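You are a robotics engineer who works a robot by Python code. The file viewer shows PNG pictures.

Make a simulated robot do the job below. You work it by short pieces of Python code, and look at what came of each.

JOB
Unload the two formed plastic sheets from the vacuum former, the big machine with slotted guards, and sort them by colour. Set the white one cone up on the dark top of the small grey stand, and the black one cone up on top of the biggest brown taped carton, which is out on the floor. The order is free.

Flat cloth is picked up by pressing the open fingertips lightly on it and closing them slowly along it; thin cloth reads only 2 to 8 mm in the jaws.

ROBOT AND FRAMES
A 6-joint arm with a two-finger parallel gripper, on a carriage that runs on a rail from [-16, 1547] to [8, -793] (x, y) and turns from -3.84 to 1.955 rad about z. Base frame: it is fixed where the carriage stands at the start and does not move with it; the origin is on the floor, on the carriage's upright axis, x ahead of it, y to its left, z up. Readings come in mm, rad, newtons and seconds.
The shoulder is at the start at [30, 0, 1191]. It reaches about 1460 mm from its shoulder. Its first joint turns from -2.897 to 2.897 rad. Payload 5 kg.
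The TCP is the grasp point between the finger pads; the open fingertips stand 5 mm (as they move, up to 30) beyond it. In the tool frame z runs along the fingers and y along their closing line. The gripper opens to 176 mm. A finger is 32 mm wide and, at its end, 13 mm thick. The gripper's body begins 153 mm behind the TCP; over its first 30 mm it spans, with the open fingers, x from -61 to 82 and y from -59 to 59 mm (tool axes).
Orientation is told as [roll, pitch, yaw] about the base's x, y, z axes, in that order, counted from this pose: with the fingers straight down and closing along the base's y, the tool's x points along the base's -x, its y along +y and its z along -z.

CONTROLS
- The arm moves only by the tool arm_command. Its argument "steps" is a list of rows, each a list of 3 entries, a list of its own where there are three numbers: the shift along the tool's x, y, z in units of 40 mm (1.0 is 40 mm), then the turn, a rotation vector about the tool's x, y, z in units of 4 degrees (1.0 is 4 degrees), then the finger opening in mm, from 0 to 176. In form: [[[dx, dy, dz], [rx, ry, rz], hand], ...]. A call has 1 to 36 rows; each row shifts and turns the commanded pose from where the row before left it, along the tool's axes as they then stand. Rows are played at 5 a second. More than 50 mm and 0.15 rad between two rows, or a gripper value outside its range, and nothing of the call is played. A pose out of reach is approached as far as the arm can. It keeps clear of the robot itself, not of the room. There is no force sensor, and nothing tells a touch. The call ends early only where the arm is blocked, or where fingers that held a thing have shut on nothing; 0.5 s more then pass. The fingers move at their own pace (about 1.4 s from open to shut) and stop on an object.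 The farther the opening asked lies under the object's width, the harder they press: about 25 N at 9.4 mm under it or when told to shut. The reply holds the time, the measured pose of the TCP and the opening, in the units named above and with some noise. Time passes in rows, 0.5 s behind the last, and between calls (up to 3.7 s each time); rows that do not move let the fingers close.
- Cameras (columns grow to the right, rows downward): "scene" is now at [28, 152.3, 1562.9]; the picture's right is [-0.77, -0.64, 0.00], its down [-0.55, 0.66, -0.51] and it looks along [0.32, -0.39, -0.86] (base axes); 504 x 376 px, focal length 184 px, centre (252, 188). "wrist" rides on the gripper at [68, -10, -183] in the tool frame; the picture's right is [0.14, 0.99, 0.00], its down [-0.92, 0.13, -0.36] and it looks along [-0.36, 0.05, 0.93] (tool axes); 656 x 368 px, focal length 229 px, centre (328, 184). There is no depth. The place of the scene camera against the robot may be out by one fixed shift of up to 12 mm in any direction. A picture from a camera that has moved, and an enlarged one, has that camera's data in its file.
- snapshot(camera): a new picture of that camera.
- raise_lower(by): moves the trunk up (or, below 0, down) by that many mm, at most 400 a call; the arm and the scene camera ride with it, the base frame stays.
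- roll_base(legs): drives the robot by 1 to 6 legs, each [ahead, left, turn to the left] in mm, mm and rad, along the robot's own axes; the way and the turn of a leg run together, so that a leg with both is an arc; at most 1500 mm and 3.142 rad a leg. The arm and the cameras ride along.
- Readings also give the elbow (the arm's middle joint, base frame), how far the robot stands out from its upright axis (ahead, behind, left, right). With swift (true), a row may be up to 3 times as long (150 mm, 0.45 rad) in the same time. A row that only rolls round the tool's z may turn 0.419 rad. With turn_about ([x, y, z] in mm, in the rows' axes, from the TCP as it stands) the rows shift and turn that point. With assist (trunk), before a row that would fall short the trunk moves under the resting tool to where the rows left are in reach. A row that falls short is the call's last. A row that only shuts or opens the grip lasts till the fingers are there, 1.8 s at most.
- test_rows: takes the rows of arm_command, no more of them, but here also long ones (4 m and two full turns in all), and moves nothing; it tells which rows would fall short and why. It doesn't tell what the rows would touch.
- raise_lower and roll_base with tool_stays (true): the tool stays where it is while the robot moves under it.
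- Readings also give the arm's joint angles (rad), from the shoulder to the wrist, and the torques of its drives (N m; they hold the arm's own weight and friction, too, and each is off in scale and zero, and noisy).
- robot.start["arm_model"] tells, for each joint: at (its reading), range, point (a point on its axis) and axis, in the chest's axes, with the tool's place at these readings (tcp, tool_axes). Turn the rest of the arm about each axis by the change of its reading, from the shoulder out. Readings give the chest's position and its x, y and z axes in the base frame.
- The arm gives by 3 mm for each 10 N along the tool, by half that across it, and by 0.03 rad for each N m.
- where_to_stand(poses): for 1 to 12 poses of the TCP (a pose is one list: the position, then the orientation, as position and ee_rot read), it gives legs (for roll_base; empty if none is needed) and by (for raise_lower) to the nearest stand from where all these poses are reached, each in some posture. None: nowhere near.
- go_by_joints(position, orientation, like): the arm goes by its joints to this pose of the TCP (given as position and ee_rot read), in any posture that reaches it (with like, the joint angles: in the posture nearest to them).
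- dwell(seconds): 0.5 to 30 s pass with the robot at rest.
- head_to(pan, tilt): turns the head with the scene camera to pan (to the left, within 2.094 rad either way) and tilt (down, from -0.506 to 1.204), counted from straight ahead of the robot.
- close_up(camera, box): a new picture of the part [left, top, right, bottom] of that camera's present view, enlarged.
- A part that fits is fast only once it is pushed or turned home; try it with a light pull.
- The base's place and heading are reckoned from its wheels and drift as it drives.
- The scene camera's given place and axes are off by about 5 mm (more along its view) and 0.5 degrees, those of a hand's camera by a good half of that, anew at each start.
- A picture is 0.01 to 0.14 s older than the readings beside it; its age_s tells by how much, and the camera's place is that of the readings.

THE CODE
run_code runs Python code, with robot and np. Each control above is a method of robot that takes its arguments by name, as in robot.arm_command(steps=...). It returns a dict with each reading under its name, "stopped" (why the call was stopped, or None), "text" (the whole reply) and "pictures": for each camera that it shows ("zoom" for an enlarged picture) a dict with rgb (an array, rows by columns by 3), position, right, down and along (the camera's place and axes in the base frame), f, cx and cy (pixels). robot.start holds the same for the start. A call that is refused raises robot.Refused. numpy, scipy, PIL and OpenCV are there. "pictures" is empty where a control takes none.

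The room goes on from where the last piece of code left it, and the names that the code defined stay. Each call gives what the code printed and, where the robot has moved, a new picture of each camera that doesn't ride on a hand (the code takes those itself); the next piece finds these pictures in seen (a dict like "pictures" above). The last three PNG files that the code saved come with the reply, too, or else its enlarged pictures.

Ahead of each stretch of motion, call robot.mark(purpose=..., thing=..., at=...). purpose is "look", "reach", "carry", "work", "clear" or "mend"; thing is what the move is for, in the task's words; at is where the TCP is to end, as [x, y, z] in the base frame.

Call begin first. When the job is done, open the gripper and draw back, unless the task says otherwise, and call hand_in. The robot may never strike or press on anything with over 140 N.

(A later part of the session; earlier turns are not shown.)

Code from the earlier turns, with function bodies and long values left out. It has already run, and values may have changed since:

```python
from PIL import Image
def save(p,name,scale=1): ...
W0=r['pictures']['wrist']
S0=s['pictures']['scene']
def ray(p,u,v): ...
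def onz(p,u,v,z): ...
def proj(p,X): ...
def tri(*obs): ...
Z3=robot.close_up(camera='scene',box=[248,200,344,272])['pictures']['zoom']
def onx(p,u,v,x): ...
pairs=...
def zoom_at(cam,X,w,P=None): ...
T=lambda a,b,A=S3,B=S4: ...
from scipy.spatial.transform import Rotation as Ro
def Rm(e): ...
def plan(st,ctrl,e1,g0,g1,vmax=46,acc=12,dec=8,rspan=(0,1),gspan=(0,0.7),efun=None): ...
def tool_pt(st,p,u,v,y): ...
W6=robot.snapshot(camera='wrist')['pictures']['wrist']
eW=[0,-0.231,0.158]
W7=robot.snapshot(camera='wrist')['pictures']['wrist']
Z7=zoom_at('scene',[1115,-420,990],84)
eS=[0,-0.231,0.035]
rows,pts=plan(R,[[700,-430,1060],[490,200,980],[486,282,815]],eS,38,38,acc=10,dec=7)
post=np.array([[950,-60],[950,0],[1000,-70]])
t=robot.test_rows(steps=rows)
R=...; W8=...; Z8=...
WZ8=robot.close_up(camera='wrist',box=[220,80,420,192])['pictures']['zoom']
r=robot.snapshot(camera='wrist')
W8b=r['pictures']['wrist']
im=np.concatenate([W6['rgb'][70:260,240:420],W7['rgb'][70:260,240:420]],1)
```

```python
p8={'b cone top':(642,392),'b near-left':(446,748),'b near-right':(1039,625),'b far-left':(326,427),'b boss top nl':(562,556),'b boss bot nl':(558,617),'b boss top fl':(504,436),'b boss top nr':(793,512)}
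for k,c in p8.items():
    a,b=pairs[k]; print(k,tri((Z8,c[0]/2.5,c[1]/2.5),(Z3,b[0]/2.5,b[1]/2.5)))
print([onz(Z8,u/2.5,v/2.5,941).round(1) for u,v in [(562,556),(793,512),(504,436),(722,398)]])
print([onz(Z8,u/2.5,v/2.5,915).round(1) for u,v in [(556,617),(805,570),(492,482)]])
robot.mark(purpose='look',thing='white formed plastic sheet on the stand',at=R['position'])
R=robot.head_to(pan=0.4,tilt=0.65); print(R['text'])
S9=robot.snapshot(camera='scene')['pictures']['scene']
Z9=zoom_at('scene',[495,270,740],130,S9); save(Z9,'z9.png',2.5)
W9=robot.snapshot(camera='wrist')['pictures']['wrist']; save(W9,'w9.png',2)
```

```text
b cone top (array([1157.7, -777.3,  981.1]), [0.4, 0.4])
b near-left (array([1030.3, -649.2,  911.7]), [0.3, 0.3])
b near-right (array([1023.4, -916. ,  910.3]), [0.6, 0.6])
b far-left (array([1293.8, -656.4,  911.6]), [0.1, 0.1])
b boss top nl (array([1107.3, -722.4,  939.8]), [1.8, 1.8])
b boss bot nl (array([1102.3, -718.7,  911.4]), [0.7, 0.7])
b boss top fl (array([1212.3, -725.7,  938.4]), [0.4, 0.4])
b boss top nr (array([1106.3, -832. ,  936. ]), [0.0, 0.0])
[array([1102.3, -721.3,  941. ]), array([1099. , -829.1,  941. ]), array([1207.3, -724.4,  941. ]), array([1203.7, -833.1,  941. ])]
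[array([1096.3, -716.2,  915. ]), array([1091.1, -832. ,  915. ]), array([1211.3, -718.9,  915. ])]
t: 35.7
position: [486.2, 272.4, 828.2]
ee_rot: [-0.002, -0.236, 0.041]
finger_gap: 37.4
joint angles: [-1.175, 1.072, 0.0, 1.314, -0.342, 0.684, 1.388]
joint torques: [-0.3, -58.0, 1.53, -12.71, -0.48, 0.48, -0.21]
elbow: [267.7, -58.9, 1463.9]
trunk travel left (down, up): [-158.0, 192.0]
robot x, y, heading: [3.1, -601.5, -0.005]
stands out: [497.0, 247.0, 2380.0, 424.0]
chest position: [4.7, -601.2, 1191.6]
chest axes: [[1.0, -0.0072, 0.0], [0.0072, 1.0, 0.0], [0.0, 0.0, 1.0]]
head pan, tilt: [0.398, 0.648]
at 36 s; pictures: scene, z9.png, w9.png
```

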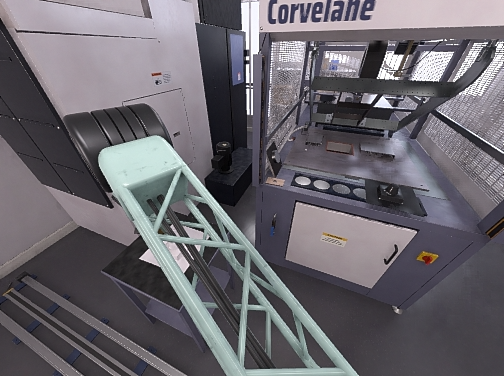

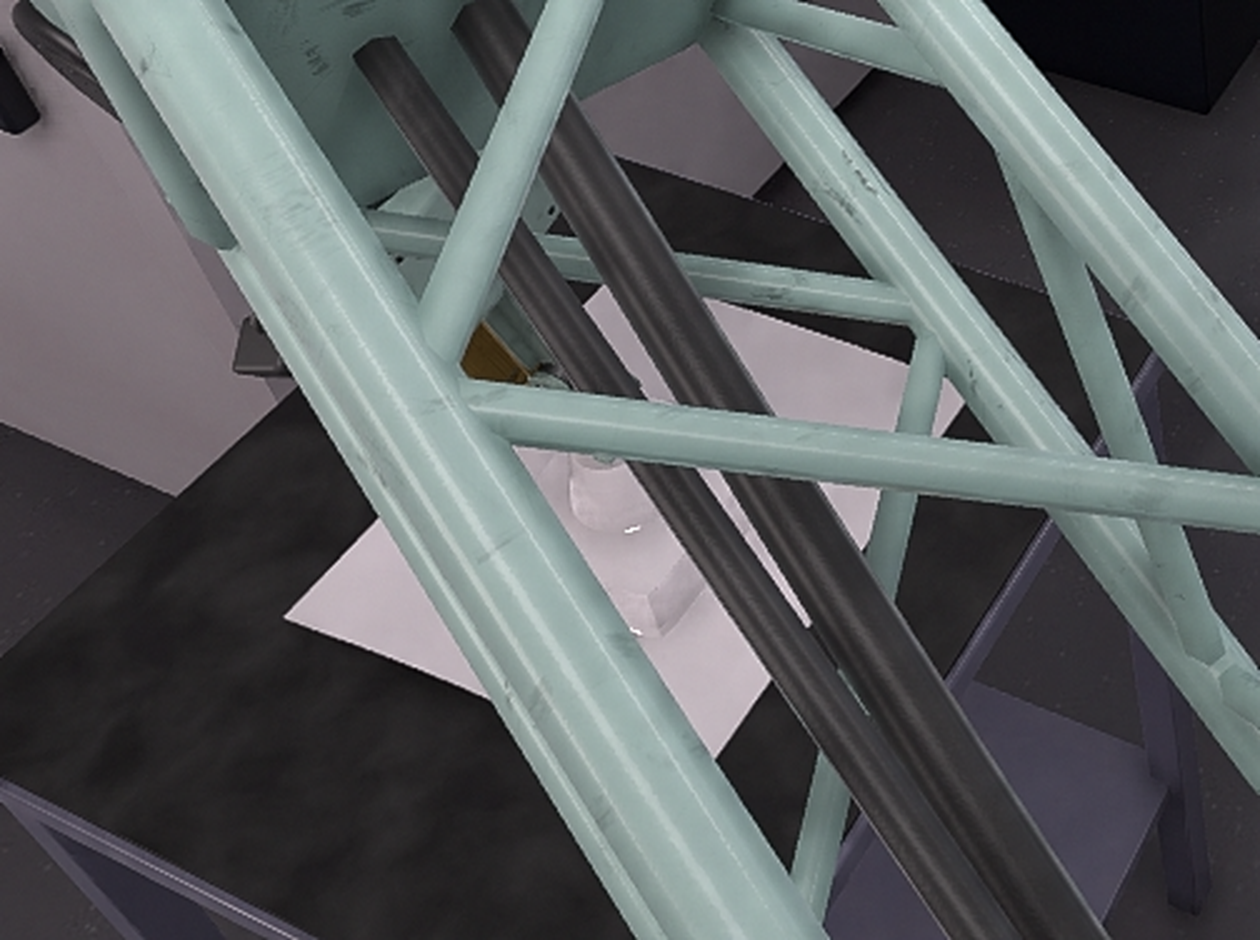

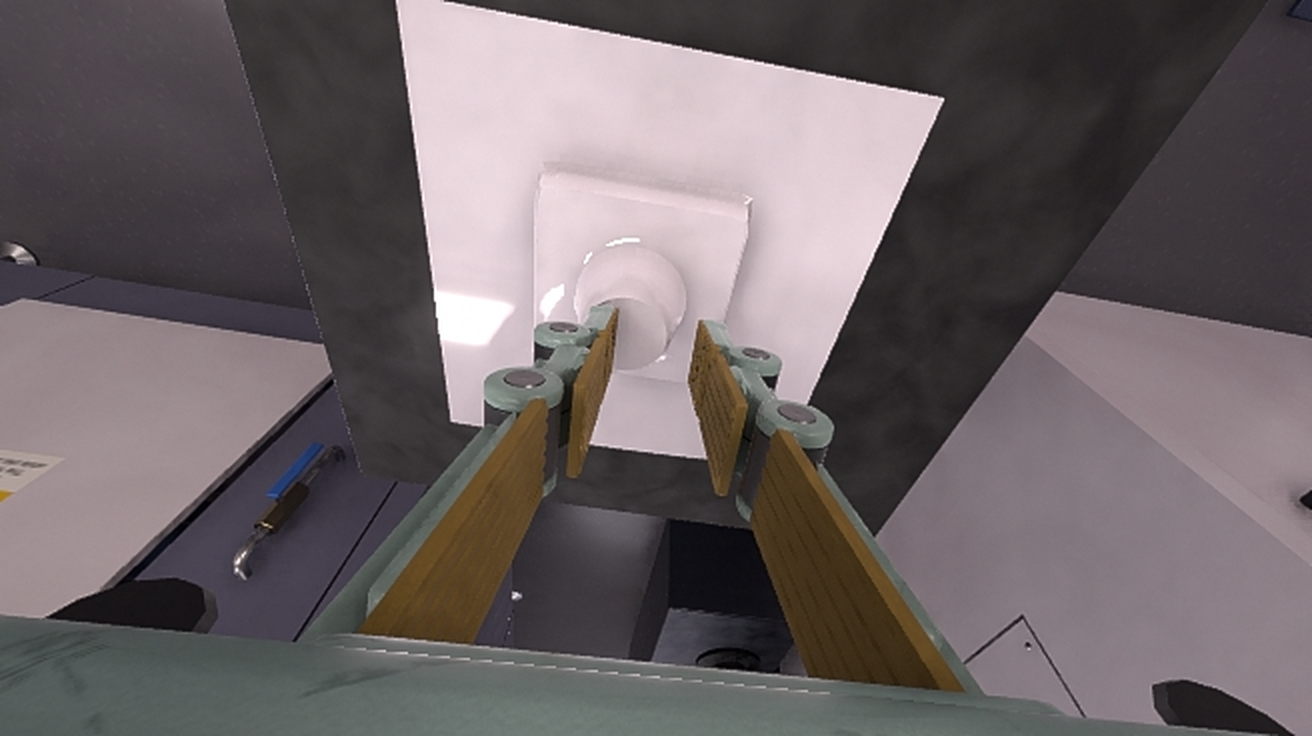

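```python
eB=[0,np.radians(-10),np.radians(-1.6)]
zB=Rm(eB)[:,2]
gB=np.array([1165,-785,930])-12*zB; preB=gB-100*zB; print(gB,preB)
robot.mark(purpose='clear',thing='white formed plastic sheet',at=[488,258,905])
rows,pts=plan(R,[[486,272,875],[488,258,905]],R['ee_rot'],38,70,vmax=30,acc=12,dec=14,gspan=(0.2,1))
R=robot.arm_command(steps=rows); print(R['position'],R['stopped'])
W10=robot.snapshot(camera='wrist')['pictures']['wrist']; save(W10,'w10.png',2)
rows,pts=plan(R,[[510,110,1060],[800,-560,1110],[1090,-783,1100],preB],eB,70,145,vmax=48,acc=14,dec=10,gspan=(0,0.5))
t=robot.test_rows(steps=rows[:36]); print(len(rows),t['text'])
if len(rows)<=36 and 'every row' in t['text']:
    robot.mark(purpose='reach',thing='black formed plastic sheet',at=gB.round(1).tolist())
    R=robot.arm_command(steps=rows); print(R['text'],R['stopped'])
    W11=robot.snapshot(camera='wrist')['pictures']['wrist']; save(W11,'w11.png',2)
    WZ11=zoom_at('wrist',[1160,-785,950],300,W11); save(WZ11,'wz11.png',2)
    Z11=zoom_at('scene',[495,270,720],150); save(Z11,'z11.png',2.5)
```

```text
[1162.917 -784.942  941.818] [1145.559 -784.457 1040.298]
[486.8, 257.7, 905.2] None
32 every row is in reach
t: 44.1
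position: [1143.4, -787.8, 1038.5]
ee_rot: [0.006, -0.172, -0.03]
finger_gap: 144.3
joint angles: [0.169, 1.103, 0.0, 0.728, 0.033, 1.143, -0.157]
joint torques: [-1.04, -61.04, 1.0, -17.46, 0.0, 0.34, -0.16]
elbow: [629.0, -709.9, 1443.4]
joints allow a turn about the tool's z of: [3.142, -2.793]
trunk travel left (down, up): [-158.0, 192.0]
robot x, y, heading: [3.1, -601.5, -0.005]
stands out: [1170.0, 247.0, 2380.0, 424.0]
chest position: [4.5, -601.2, 1191.7]
chest axes: [[1.0, -0.0072, 0.0001], [0.0072, 1.0, 0.0], [-0.0001, 0.0, 1.0]]
head pan, tilt: [0.398, 0.648] None
at 44 s; pictures: scene, w11.png, wz11.png, z11.png
```

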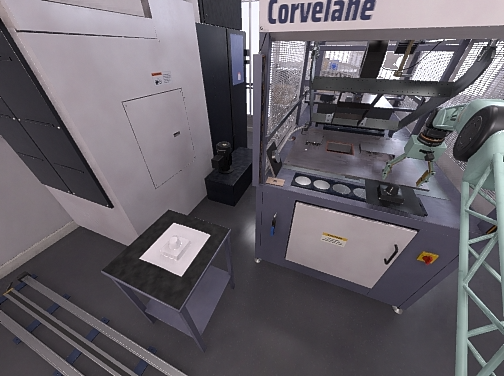

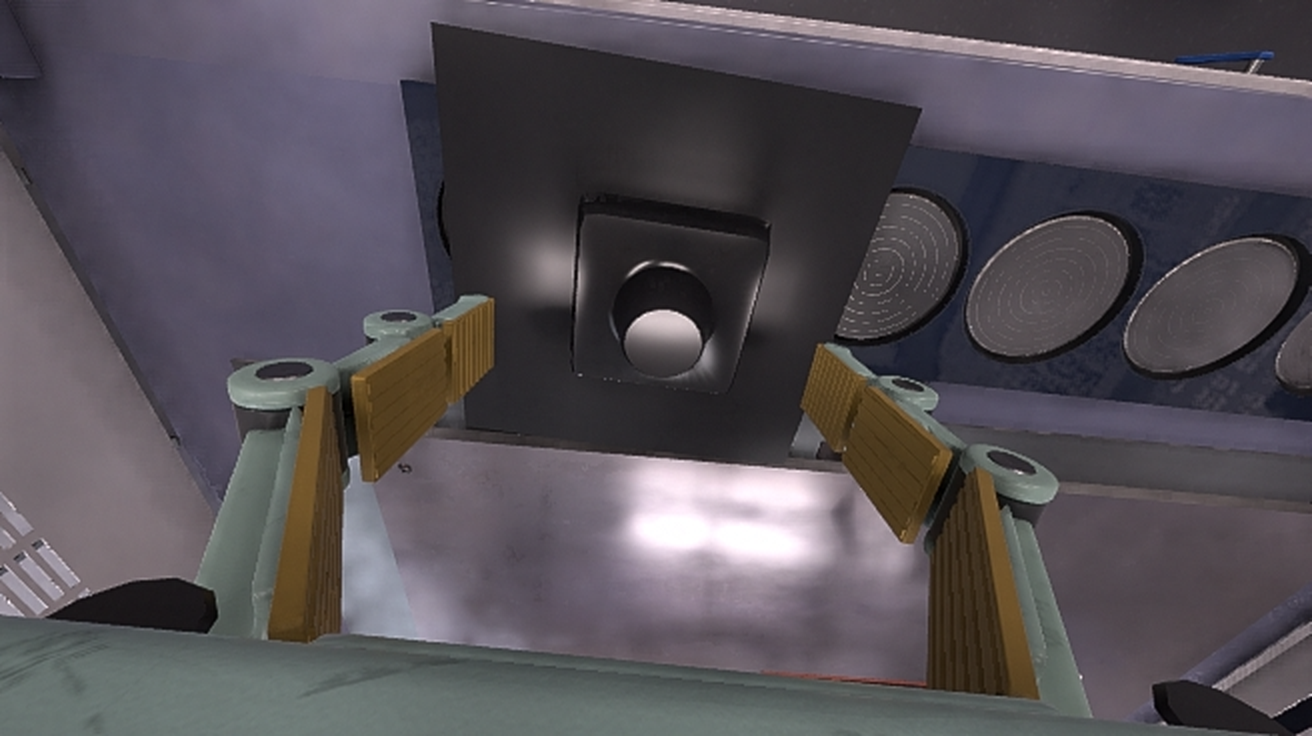

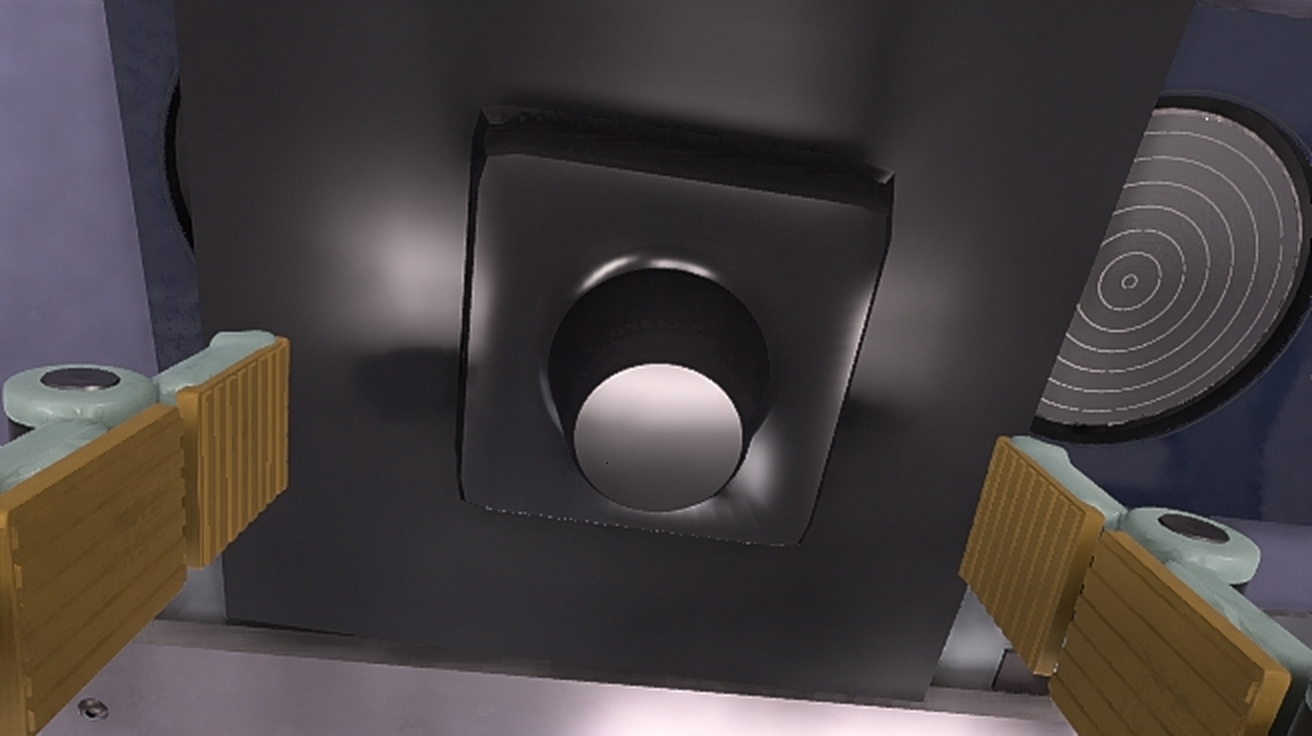

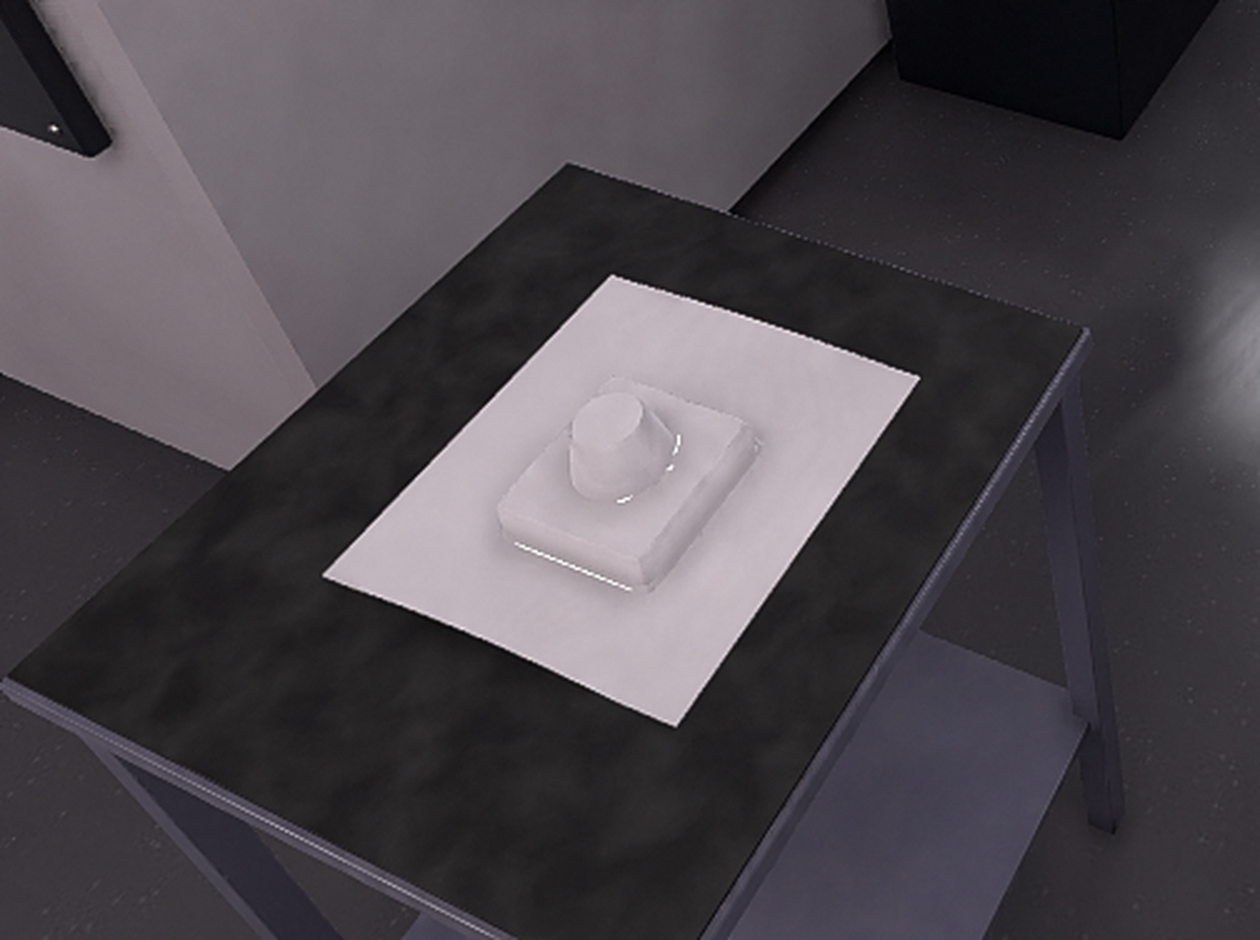

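```python
for z in (910,914,918):
    P=[onz(W11,921/2,108/2,z),onz(W11,432/2,22/2,z),onz(WZ11,226/2,620/2,z),onz(WZ11,923/2,701/2,z)]
    print(z,np.round(P,1).tolist(),[round(np.linalg.norm(P[i]-P[(i+1)%4]),1) for i in range(4)],np.mean(P,0),[round(np.degrees(np.arctan2(*(P[a]-P[b])[1::-1])),2) for a,b in ((3,0),(2,1))])
print(onz(WZ11,658/2,438/2,983))
P=[onz(WZ11,u/2,v/2,942) for u,v in [(886,211),(486,153),(464,503),(806,547)]]; print(np.round(P,1),np.mean(P,0))
for (u,v,y) in [(289,340,-72.2),(288,487,-72.2),(999,438,72.2),(959,573,72.2)]: print(tool_pt(R,WZ11,u/2,v/2,y))
print('white on stand',tri((Z11,323/2.5,575/2.5),(W9,944/2,98/2)),tri((Z11,920/2.5,377/2.5),(W9,451/2,422/2)))
print('stand',tri((Z11,1088/2.5,328/2.5),(S0,411/2.5,461/2.5)),tri((Z11,568/2.5,162/2.5),(S0,187/2.5,643/2.5)))
```

```text
910 [[1036.1, -652.4, 910.0], [1024.7, -923.1, 910.0], [1300.0, -935.9, 910.0], [1308.1, -662.2, 910.0]] [np.float64(270.9), np.float64(275.6), np.float64(273.8), np.float64(272.2)] [1167.198 -793.429  910.   ] [np.float64(-2.06), np.float64(-2.66)]
914 [[1036.2, -654.4, 914.0], [1024.9, -921.4, 914.0], [1296.5, -934.1, 914.0], [1304.6, -664.0, 914.0]] [np.float64(267.3), np.float64(271.9), np.float64(270.2), np.float64(268.6)] [1165.542 -793.463  914.   ] [np.float64(-2.06), np.float64(-2.66)]
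918 [[1036.3, -656.3, 918.0], [1025.1, -919.7, 918.0], [1293.1, -932.2, 918.0], [1301.0, -665.8, 918.0]] [np.float64(263.7), np.float64(268.2), np.float64(266.5), np.float64(265.0)] [1163.887 -793.498  918.   ] [np.float64(-2.06), np.float64(-2.66)]
[1163.655 -784.016  983.   ]
[[1110.5 -729.2  942. ]
 [1107.1 -835.7  942. ]
 [1215.6 -840.2  942. ]
 [1219.5 -730.   942. ]] [1163.178 -783.788  942.   ]
[ 17.345 -72.2     3.854]
[-13.282 -72.2     3.946]
[13.88  72.2   13.619]
[-18.359  72.2    14.823]
white on stand (array([367.8, 404.7, 710.7]), [4.9, 4.9]) (array([632.2, 136.4, 729.9]), [2.8, 2.8])
stand (array([724.9,  54.6, 714. ]), [0.7, 0.7]) (array([722.3, 537.6, 707.8]), [0.7, 0.7])
at 44 s; pictures: none, as the robot has not moved
```

```python
st0={'position':robot.start['position'],'ee_rot':robot.start['ee_rot']}
print([tool_pt(st0,W0,u/2,v/2,y) for u,v,y in [(445,300,-88),(447,368,-88),(865,358,88),(843,420,88)]])
st8={'position':[486.2,272.5,828.5],'ee_rot':[-0.004,-0.236,0.041]}
print([tool_pt(st8,WZ8,u/2,v/2,y) for u,v,y in [(588,489,-18.7),(849,526,18.7)]])
Z12=zoom_at('scene',[1150,-785,990],84)
from PIL import ImageDraw
im=Image.fromarray(Z12['rgb']).resize((1512,1128),Image.LANCZOS); D=ImageDraw.Draw(im)
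off=np.array([6,-7,2.]); Rr=Rm(R['ee_rot'])
for y in (72.2,-72.2):
    for z in (0,10,20):
        u,v=proj(Z12,np.array(R['position'])+Rr@np.array([16,y,z])-off)*3; D.ellipse([u-2,v-2,u+2,v+2],fill='red')
for X in [[1163.6,-784,983],[1036.2,-654.4,914],[1024.9,-921.4,914],[1304.6,-664,914],[1110.5,-729.2,942]]:
    u,v=proj(Z12,np.array(X)-off)*3; D.ellipse([u-2,v-2,u+2,v+2],fill='cyan')
im.save('z12.png')
```

```text
[array([ 16.645, -88.   ,  -0.538]), array([-13.269, -88.   ,  -0.525]), array([15.979, 88.   , -1.235]), array([-14.678,  88.   ,   0.46 ])]
[array([ 14.635, -18.7  ,  30.504]), array([16.769, 18.7  , 21.319])]
at 44 s; pictures: z12.png
```

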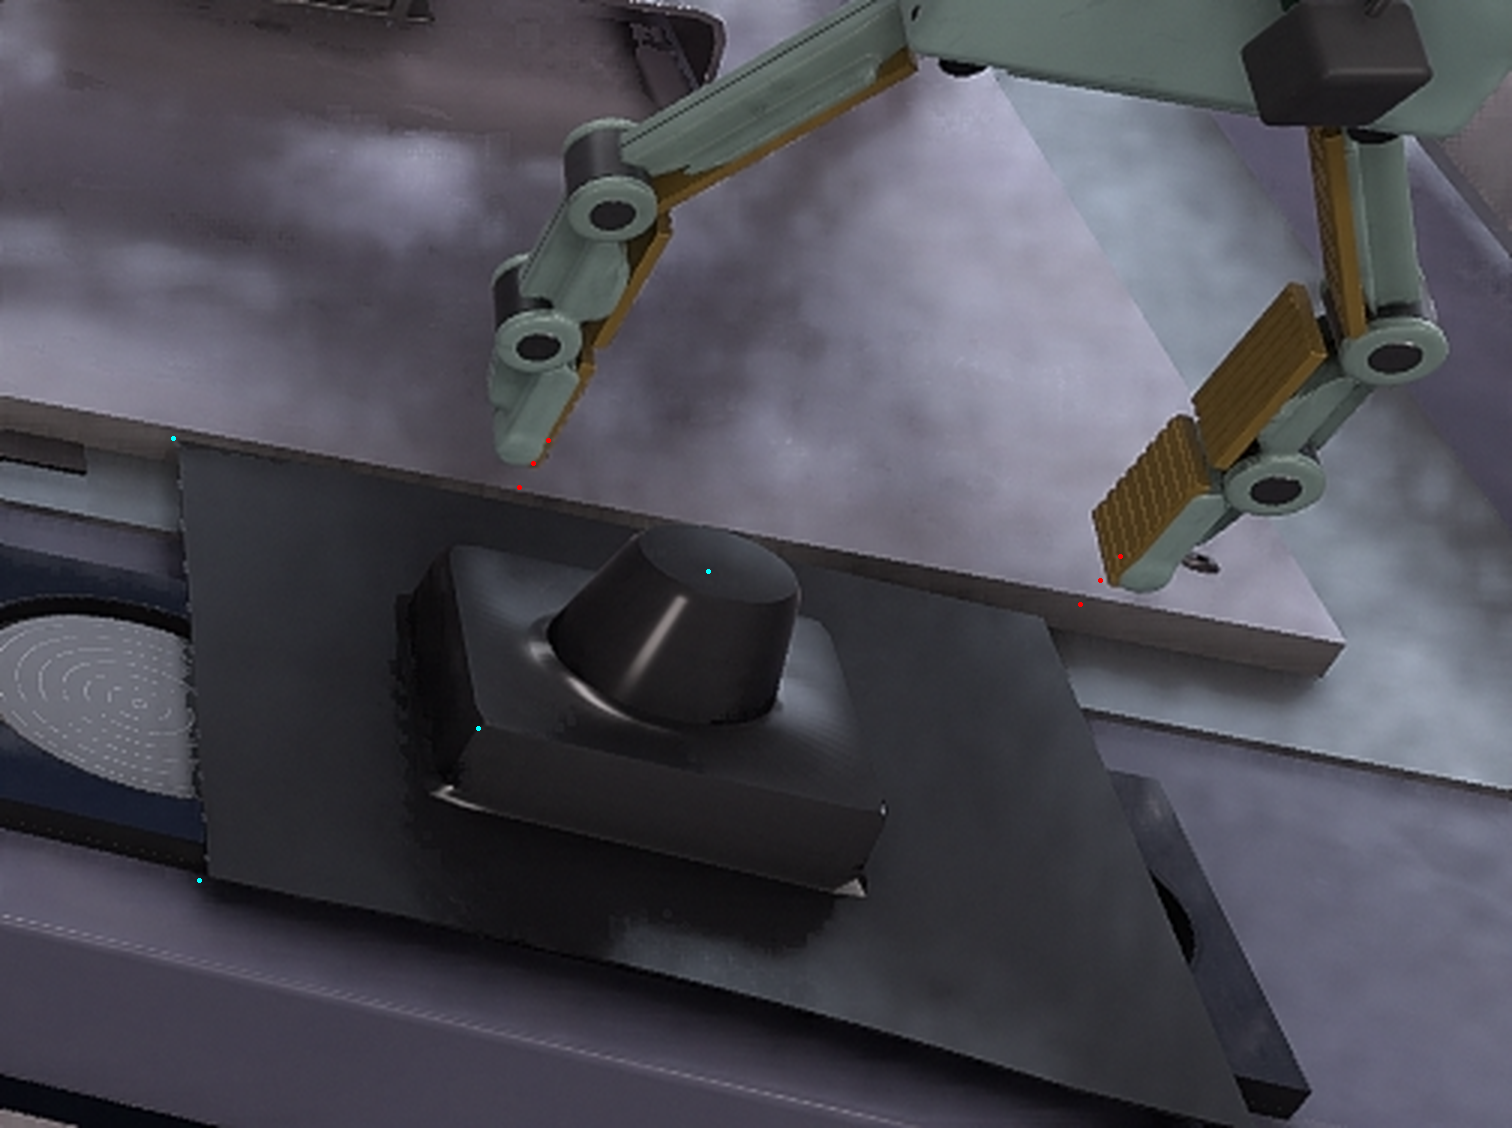

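```python
eB=[0,np.radians(-10),np.radians(-1.9)]
gB=np.array([1161.5,-784,945.5])
rows,pts=plan(R,[gB],eB,145,130,vmax=30,acc=12,dec=6,gspan=(0,1))
rows.append([[0,0,0],[0,0,0],90])
robot.mark(purpose='reach',thing='black formed plastic sheet',at=gB.round(1).tolist())
R=robot.arm_command(steps=rows); print(R['text'],R['stopped'])
GB=R
W13=robot.snapshot(camera='wrist')['pictures']['wrist']; save(W13,'w13.png',2)
Z13=zoom_at('scene',[1150,-785,960],84); save(Z13,'z13.png',2.5)
WZ13=robot.close_up(camera='wrist',box=[190,70,470,227])['pictures']['zoom']; save(WZ13,'wz13.png',2)
```

```text
t: 46.3
position: [1159.9, -785.8, 946.1]
ee_rot: [-0.002, -0.175, -0.038]
finger_gap: 116.3
joint angles: [0.161, 1.201, 0.0, 0.702, 0.024, 1.065, -0.138]
joint torques: [-1.43, -62.62, 1.18, -17.09, -0.02, 0.15, -0.2]
elbow: [648.2, -704.3, 1385.7]
joints allow a turn about the tool's z of: [3.142, -2.793]
trunk travel left (down, up): [-158.0, 192.0]
robot x, y, heading: [3.1, -601.5, -0.005]
stands out: [1187.0, 247.0, 2380.0, 424.0]
chest position: [4.6, -601.2, 1191.6]
chest axes: [[1.0, -0.0072, 0.0], [0.0072, 1.0, 0.0], [0.0, 0.0, 1.0]]
head pan, tilt: [0.398, 0.648] None
at 46 s; pictures: scene, w13.png, z13.png, wz13.png
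```

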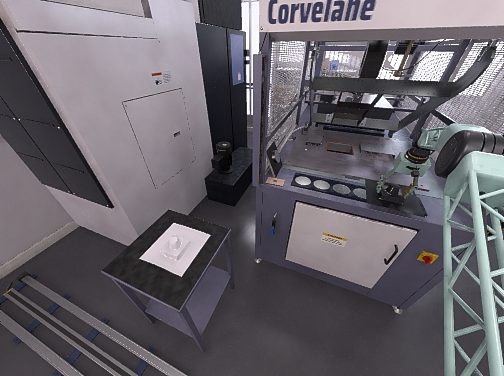

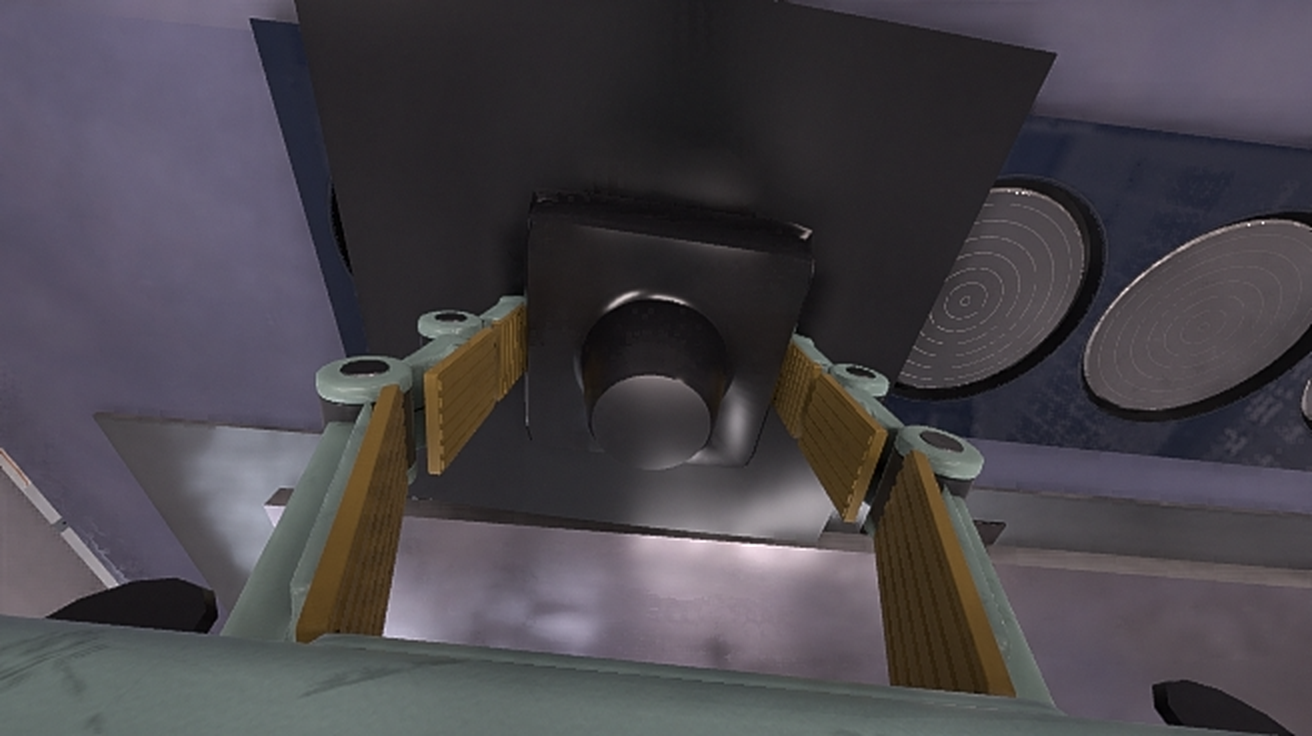

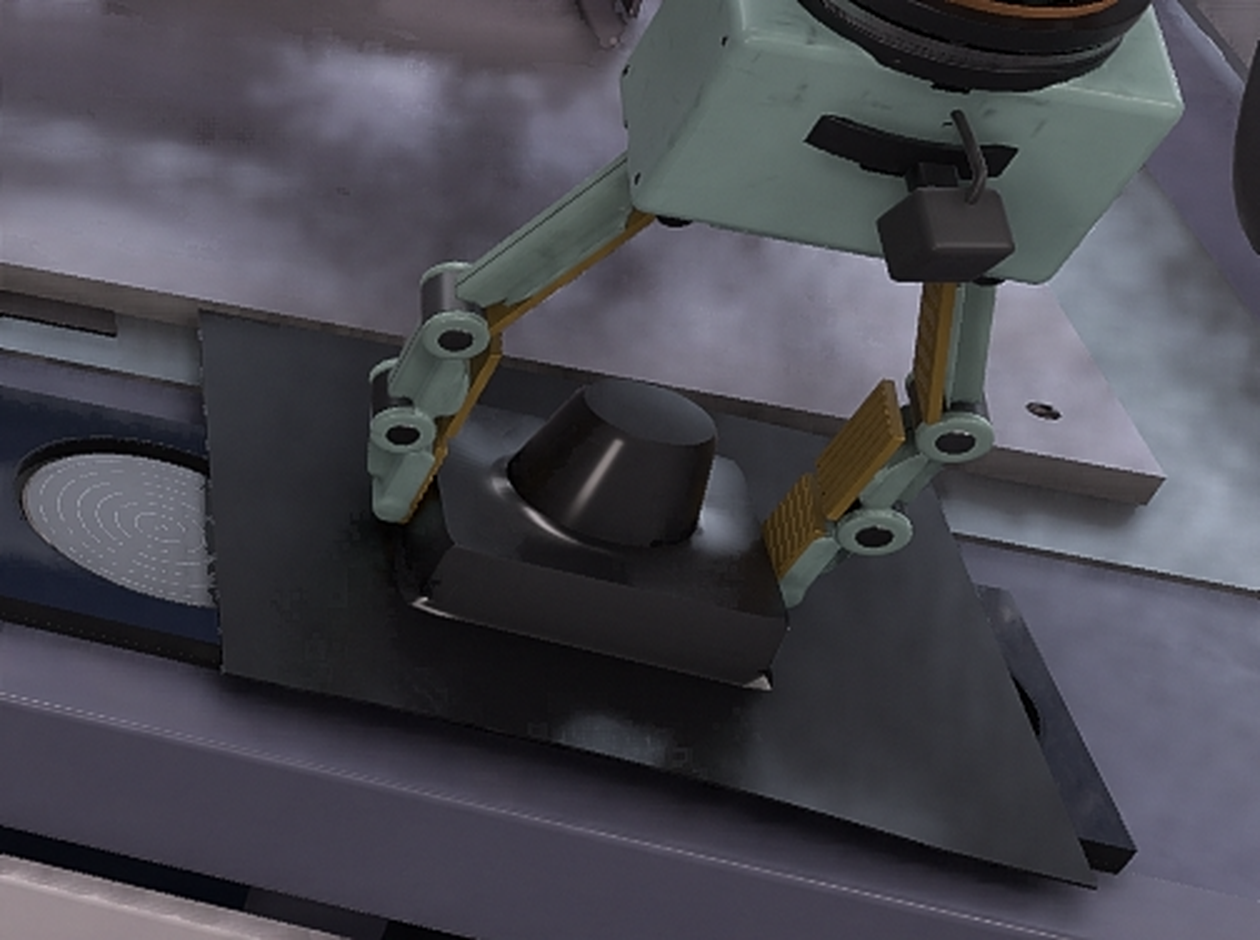

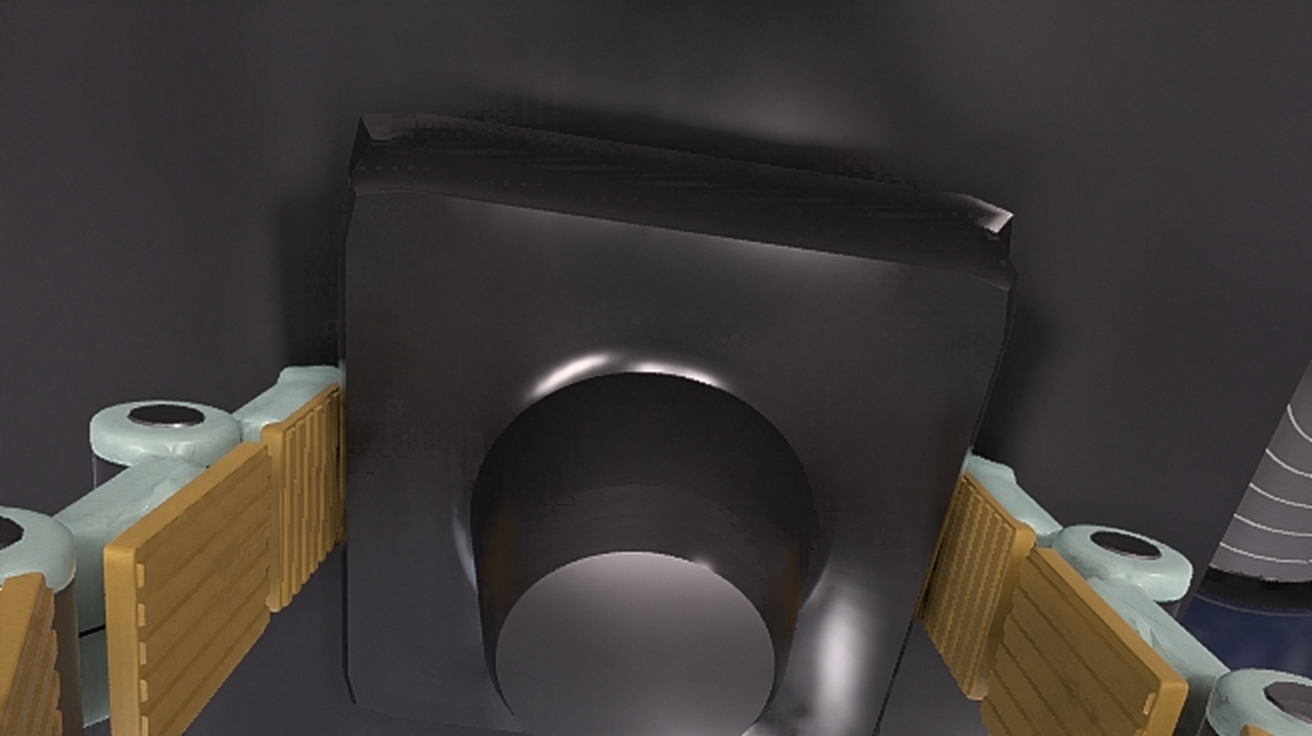

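```python
eB=[0,-0.175,-0.036]
robot.mark(purpose='carry',thing='black formed plastic sheet',at=[-720,-370,382])
rows,pts=plan(R,[[1158,-785.5,995],[1110,-782,1005]],eB,90,90,vmax=20,acc=5,dec=7)
R=robot.arm_command(steps=rows); print(R['text'],R['stopped'])
W14=robot.snapshot(camera='wrist')['pictures']['wrist']; save(W14,'w14.png',2)
WZ14=robot.close_up(camera='wrist',box=[190,70,470,227])['pictures']['zoom']; save(WZ14,'wz14.png',2)
for yaw in (165.5,-14.5,-104.5):
    print(yaw,robot.where_to_stand(poses=[[-720,-370,382,0,-0.175,np.radians(yaw)]])['text'])
```

```text
t: 48.4
position: [1108.9, -779.8, 1005.2]
ee_rot: [-0.003, -0.176, -0.03]
finger_gap: 116.3
joint angles: [0.164, 1.038, 0.0, 0.951, 0.028, 0.979, -0.154]
joint torques: [-0.2, -60.57, 0.75, -16.91, -0.03, 0.14, 0.09]
elbow: [606.7, -702.0, 1483.0]
joints allow a turn about the tool's z of: [3.142, -2.793]
trunk travel left (down, up): [-158.0, 192.0]
robot x, y, heading: [3.0, -601.5, -0.005]
stands out: [1137.0, 247.0, 2380.0, 424.0]
chest position: [4.7, -601.2, 1191.6]
chest axes: [[1.0, -0.0072, -0.0001], [0.0072, 1.0, 0.0], [0.0001, 0.0, 1.0]]
head pan, tilt: [0.398, 0.648] None
165.5 legs: []
by: 0.0
-14.5 legs: [[-4.8, 286.9, 0.0], [0.0, 0.0, -0.262]]
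by: -100.0
-104.5 legs: []
by: -100.0
at 48 s; pictures: scene, w14.png, wz14.png
```

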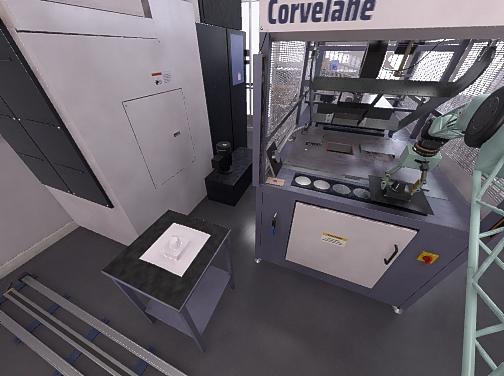

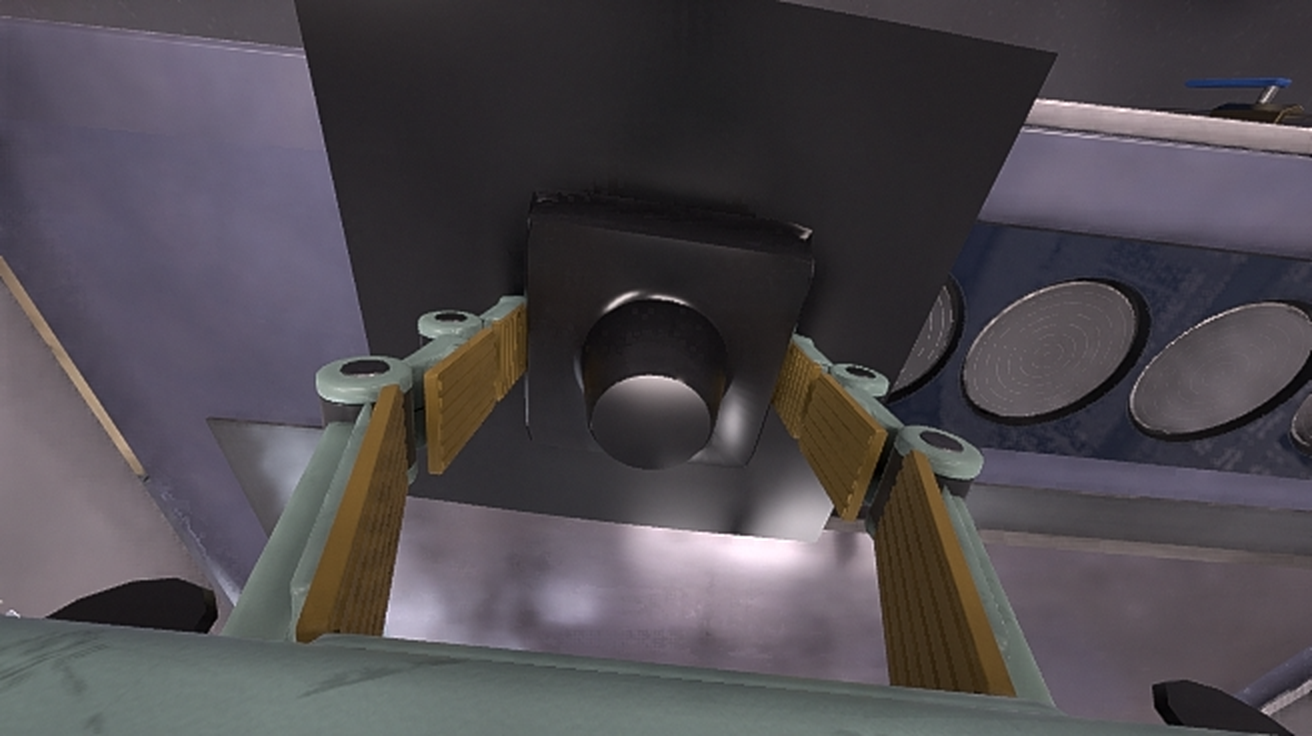

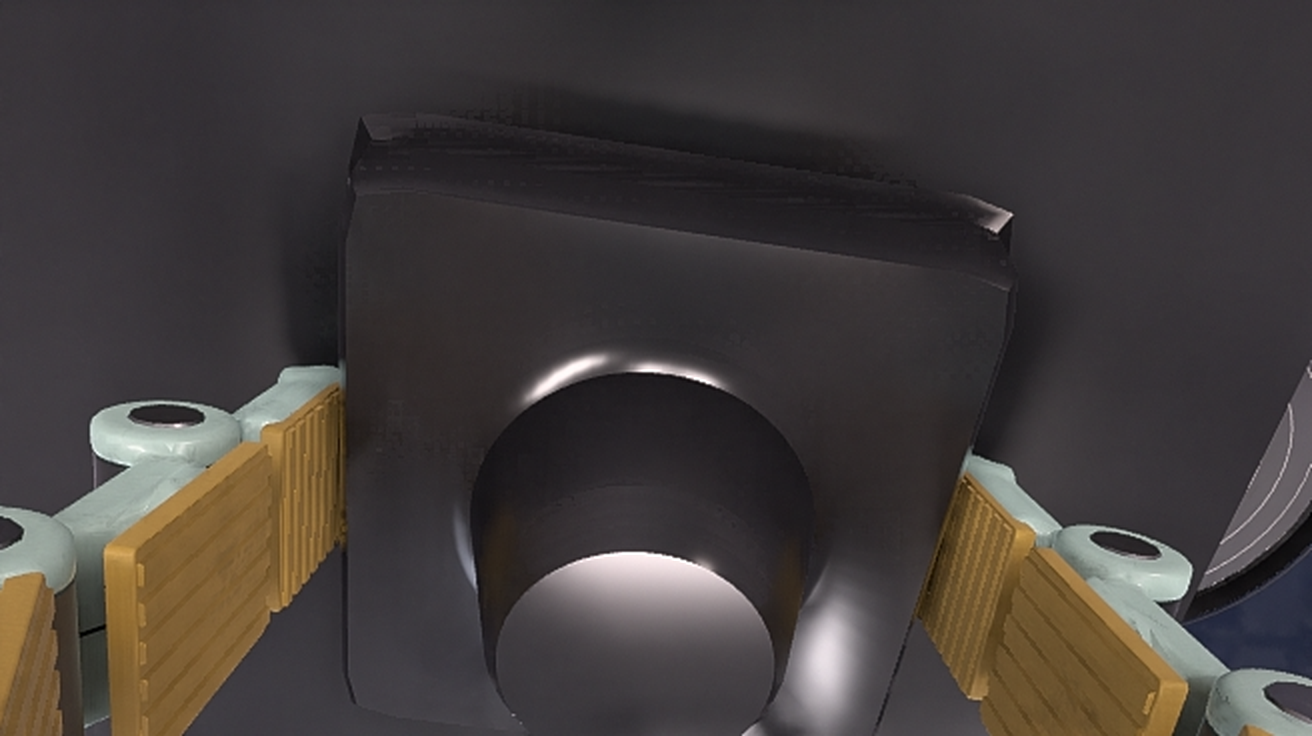

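```python
rows,pts=plan(R,[[730,-790,1000]],eB,90,90,vmax=34,acc=6,dec=6)
R=robot.arm_command(steps=rows); print(R['position'],R['ee_rot'],R['finger_gap'],R['stopped'])
WZ15=robot.close_up(camera='wrist',box=[190,70,470,227])['pictures']['zoom']
if R['stopped'] is None and R['finger_gap']>115.8:
    R=robot.roll_base(legs=[[0,0,-1.785]]); print(R['text'],R['stopped'])
W16=robot.snapshot(camera='wrist')['pictures']['wrist']; save(W16,'w16.png',2)
WZ16=robot.close_up(camera='wrist',box=[190,70,470,227])['pictures']['zoom']; save(WZ16,'wz16.png',2)
```

```text
[729.9, -788.2, 998.1] [-0.004, -0.178, -0.039] 116.3 None
t: 56.5
position: [-343.3, -1264.0, 997.8]
ee_rot: [0.003, -0.179, -1.839]
finger_gap: 116.3
joint angles: [0.278, 0.572, 0.0, 2.051, 0.131, 0.346, -0.367]
joint torques: [-2.19, -41.21, 2.17, -10.39, 0.16, 0.02, -0.42]
elbow: [-193.4, -970.0, 1712.9]
trunk travel left (down, up): [-158.0, 192.0]
robot x, y, heading: [7.4, -600.8, -1.803]
stands out: [757.0, 2339.0, 385.0, 713.0]
chest position: [4.5, -601.2, 1191.6]
chest axes: [[-0.2352, -0.9719, 0.0], [0.9719, -0.2352, 0.0002], [-0.0002, 0.0, 1.0]]
head pan, tilt: [0.398, 0.648] None
at 56 s; pictures: scene, w16.png, wz16.png
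```

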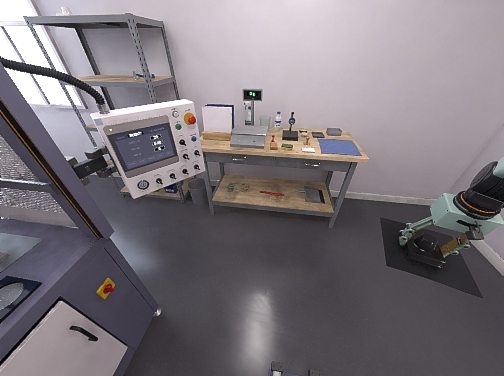

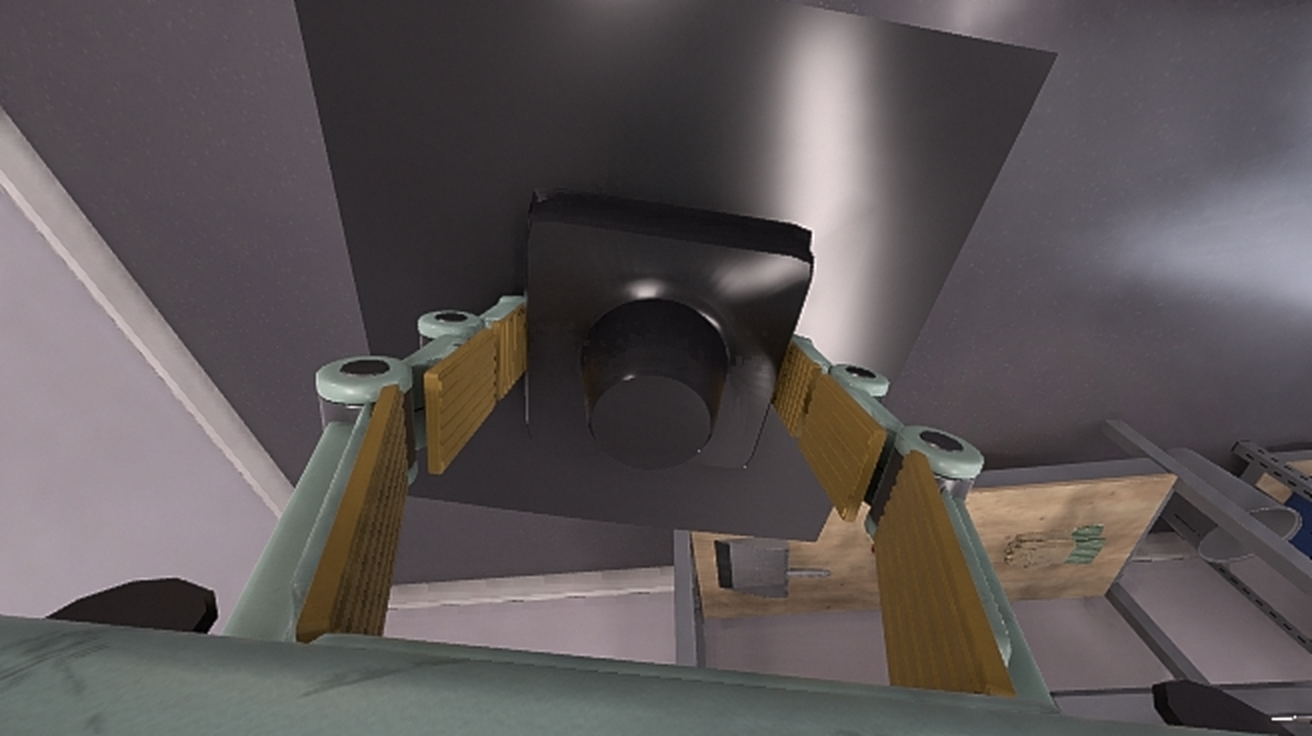

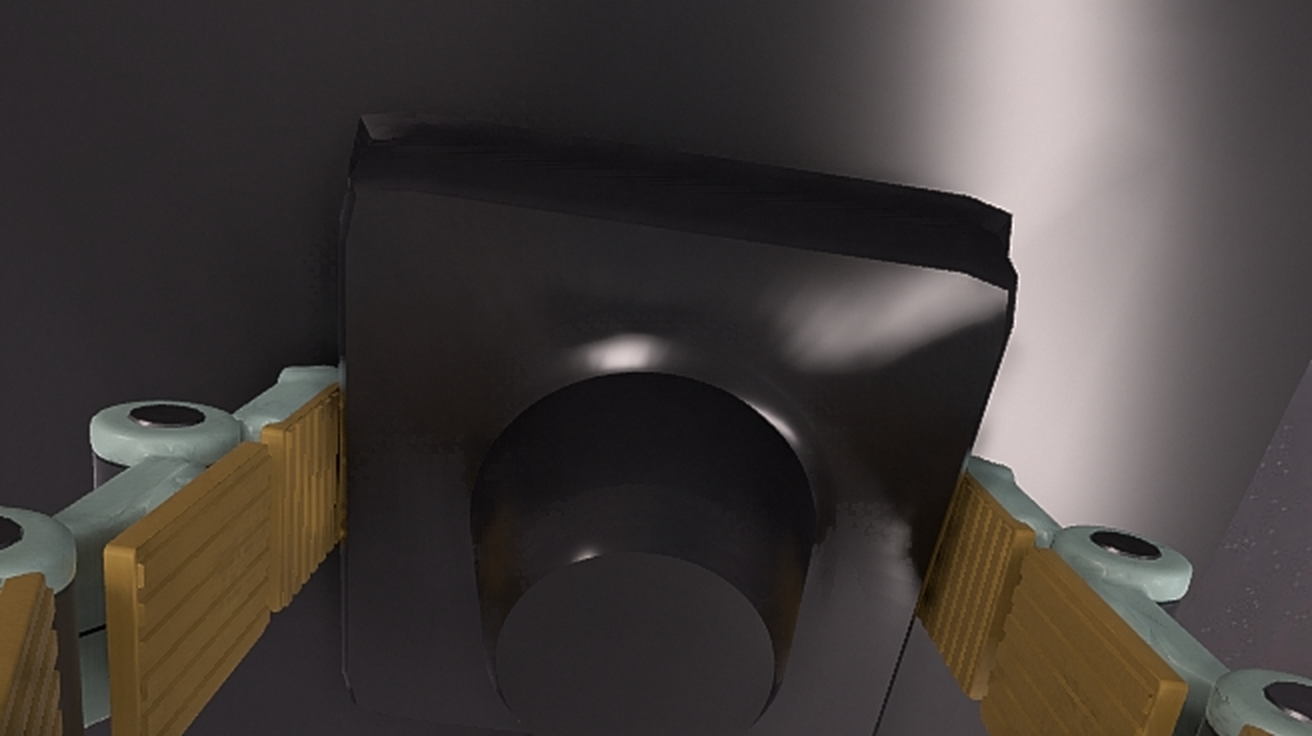

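```python
robot.mark(purpose='look',thing='biggest brown taped carton',at=R['position'])
R=robot.head_to(pan=-1.45,tilt=0.85)
S17=robot.snapshot(camera='scene')['pictures']['scene']
Z17=zoom_at('scene',[-720,-370,300],120,S17); save(Z17,'z17.png',2.5)
from scipy.optimize import least_squares
M=robot.start['arm_model']
def fk(q,st):
    p=np.array(M['tcp']);A=np.array(M['tool_axes']).T
    for i in reversed(range(7)):
        ax=np.array(M['axis'][i])
        if not ax.any(): continue
        Q=Ro.from_rotvec(ax/np.linalg.norm(ax)*(q[i]-M['at'][i])).as_matrix();c=np.array(M['point'][i]);p=c+Q@(p-c);A=Q@A
    C=np.array(st['chest axes']).T
    return np.array(st['chest position'])+C@p,C@A
def ik(p,Rt,q0,st):
    def f(q):
        a,b=fk(q,st);return np.r_[(a-p)/500,Ro.from_matrix(Rt.T@b).as_rotvec(),1e-3*(q-q0)]
    return least_squares(f,q0).x
eC=[0,-0.175,np.radians(-104.7)]
rows,pts=plan(R,[[-760,-950,900],[-718,-370,600]],eC,90,90,vmax=36,acc=6,dec=6)
print(len(rows),fk(R['joint angles'],R)[0],R['position'],R['finger_gap'])
q=np.array(R['joint angles'])
for p in list(pts[::3])+[np.array([-718,-370,z]) for z in (600,500,440,380)]:
    q=ik(p,Rm(eC),q,R); print(p.round(),q.round(2))
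```

```text
36 [ -342.955 -1262.598   997.493] [-341.3, -1264.1, 998.5] 116.3
[ -346. -1261.   997.] [ 0.28  0.57  0.    2.05  0.13  0.35 -0.39]
[ -387. -1228.   987.] [ 0.36  0.58  0.    2.07  0.18  0.33 -0.51]
[ -458. -1162.   964.] [ 0.51  0.61  0.    2.09  0.29  0.29 -0.76]
[ -526. -1086.   935.] [ 0.67  0.65  0.    2.11  0.41  0.27 -1.04]
[ -583. -1003.   901.] [ 0.82  0.7   0.    2.11  0.55  0.24 -1.33]
[-630. -916.  864.] [ 0.98  0.76  0.    2.1   0.67  0.23 -1.61]
[-667. -825.  823.] [ 1.12  0.83  0.    2.07  0.78  0.22 -1.86]
[-694. -732.  780.] [ 1.27  0.9   0.    2.03  0.84  0.22 -2.07]
[-711. -638.  735.] [ 1.4   0.98  0.    1.98  0.85  0.23 -2.22]
[-720. -543.  688.] [ 1.54  1.06  0.    1.9   0.8   0.24 -2.3 ]
[-722. -449.  640.] [ 1.66  1.14  0.    1.81  0.71  0.27 -2.34]
[-719. -386.  608.] [ 1.74  1.2   0.    1.73  0.64  0.29 -2.34]
[-718 -370  600] [ 1.76  1.21  0.    1.71  0.62  0.3  -2.34]
[-718 -370  500] [ 1.76  1.36  0.    1.61  0.72  0.26 -2.44]
[-718 -370  440] [ 1.76  1.45  0.    1.53  0.75  0.25 -2.47]
[-718 -370  380] [ 1.76  1.54  0.    1.44  0.75  0.25 -2.48]
at 59 s; pictures: scene, z17.png
```

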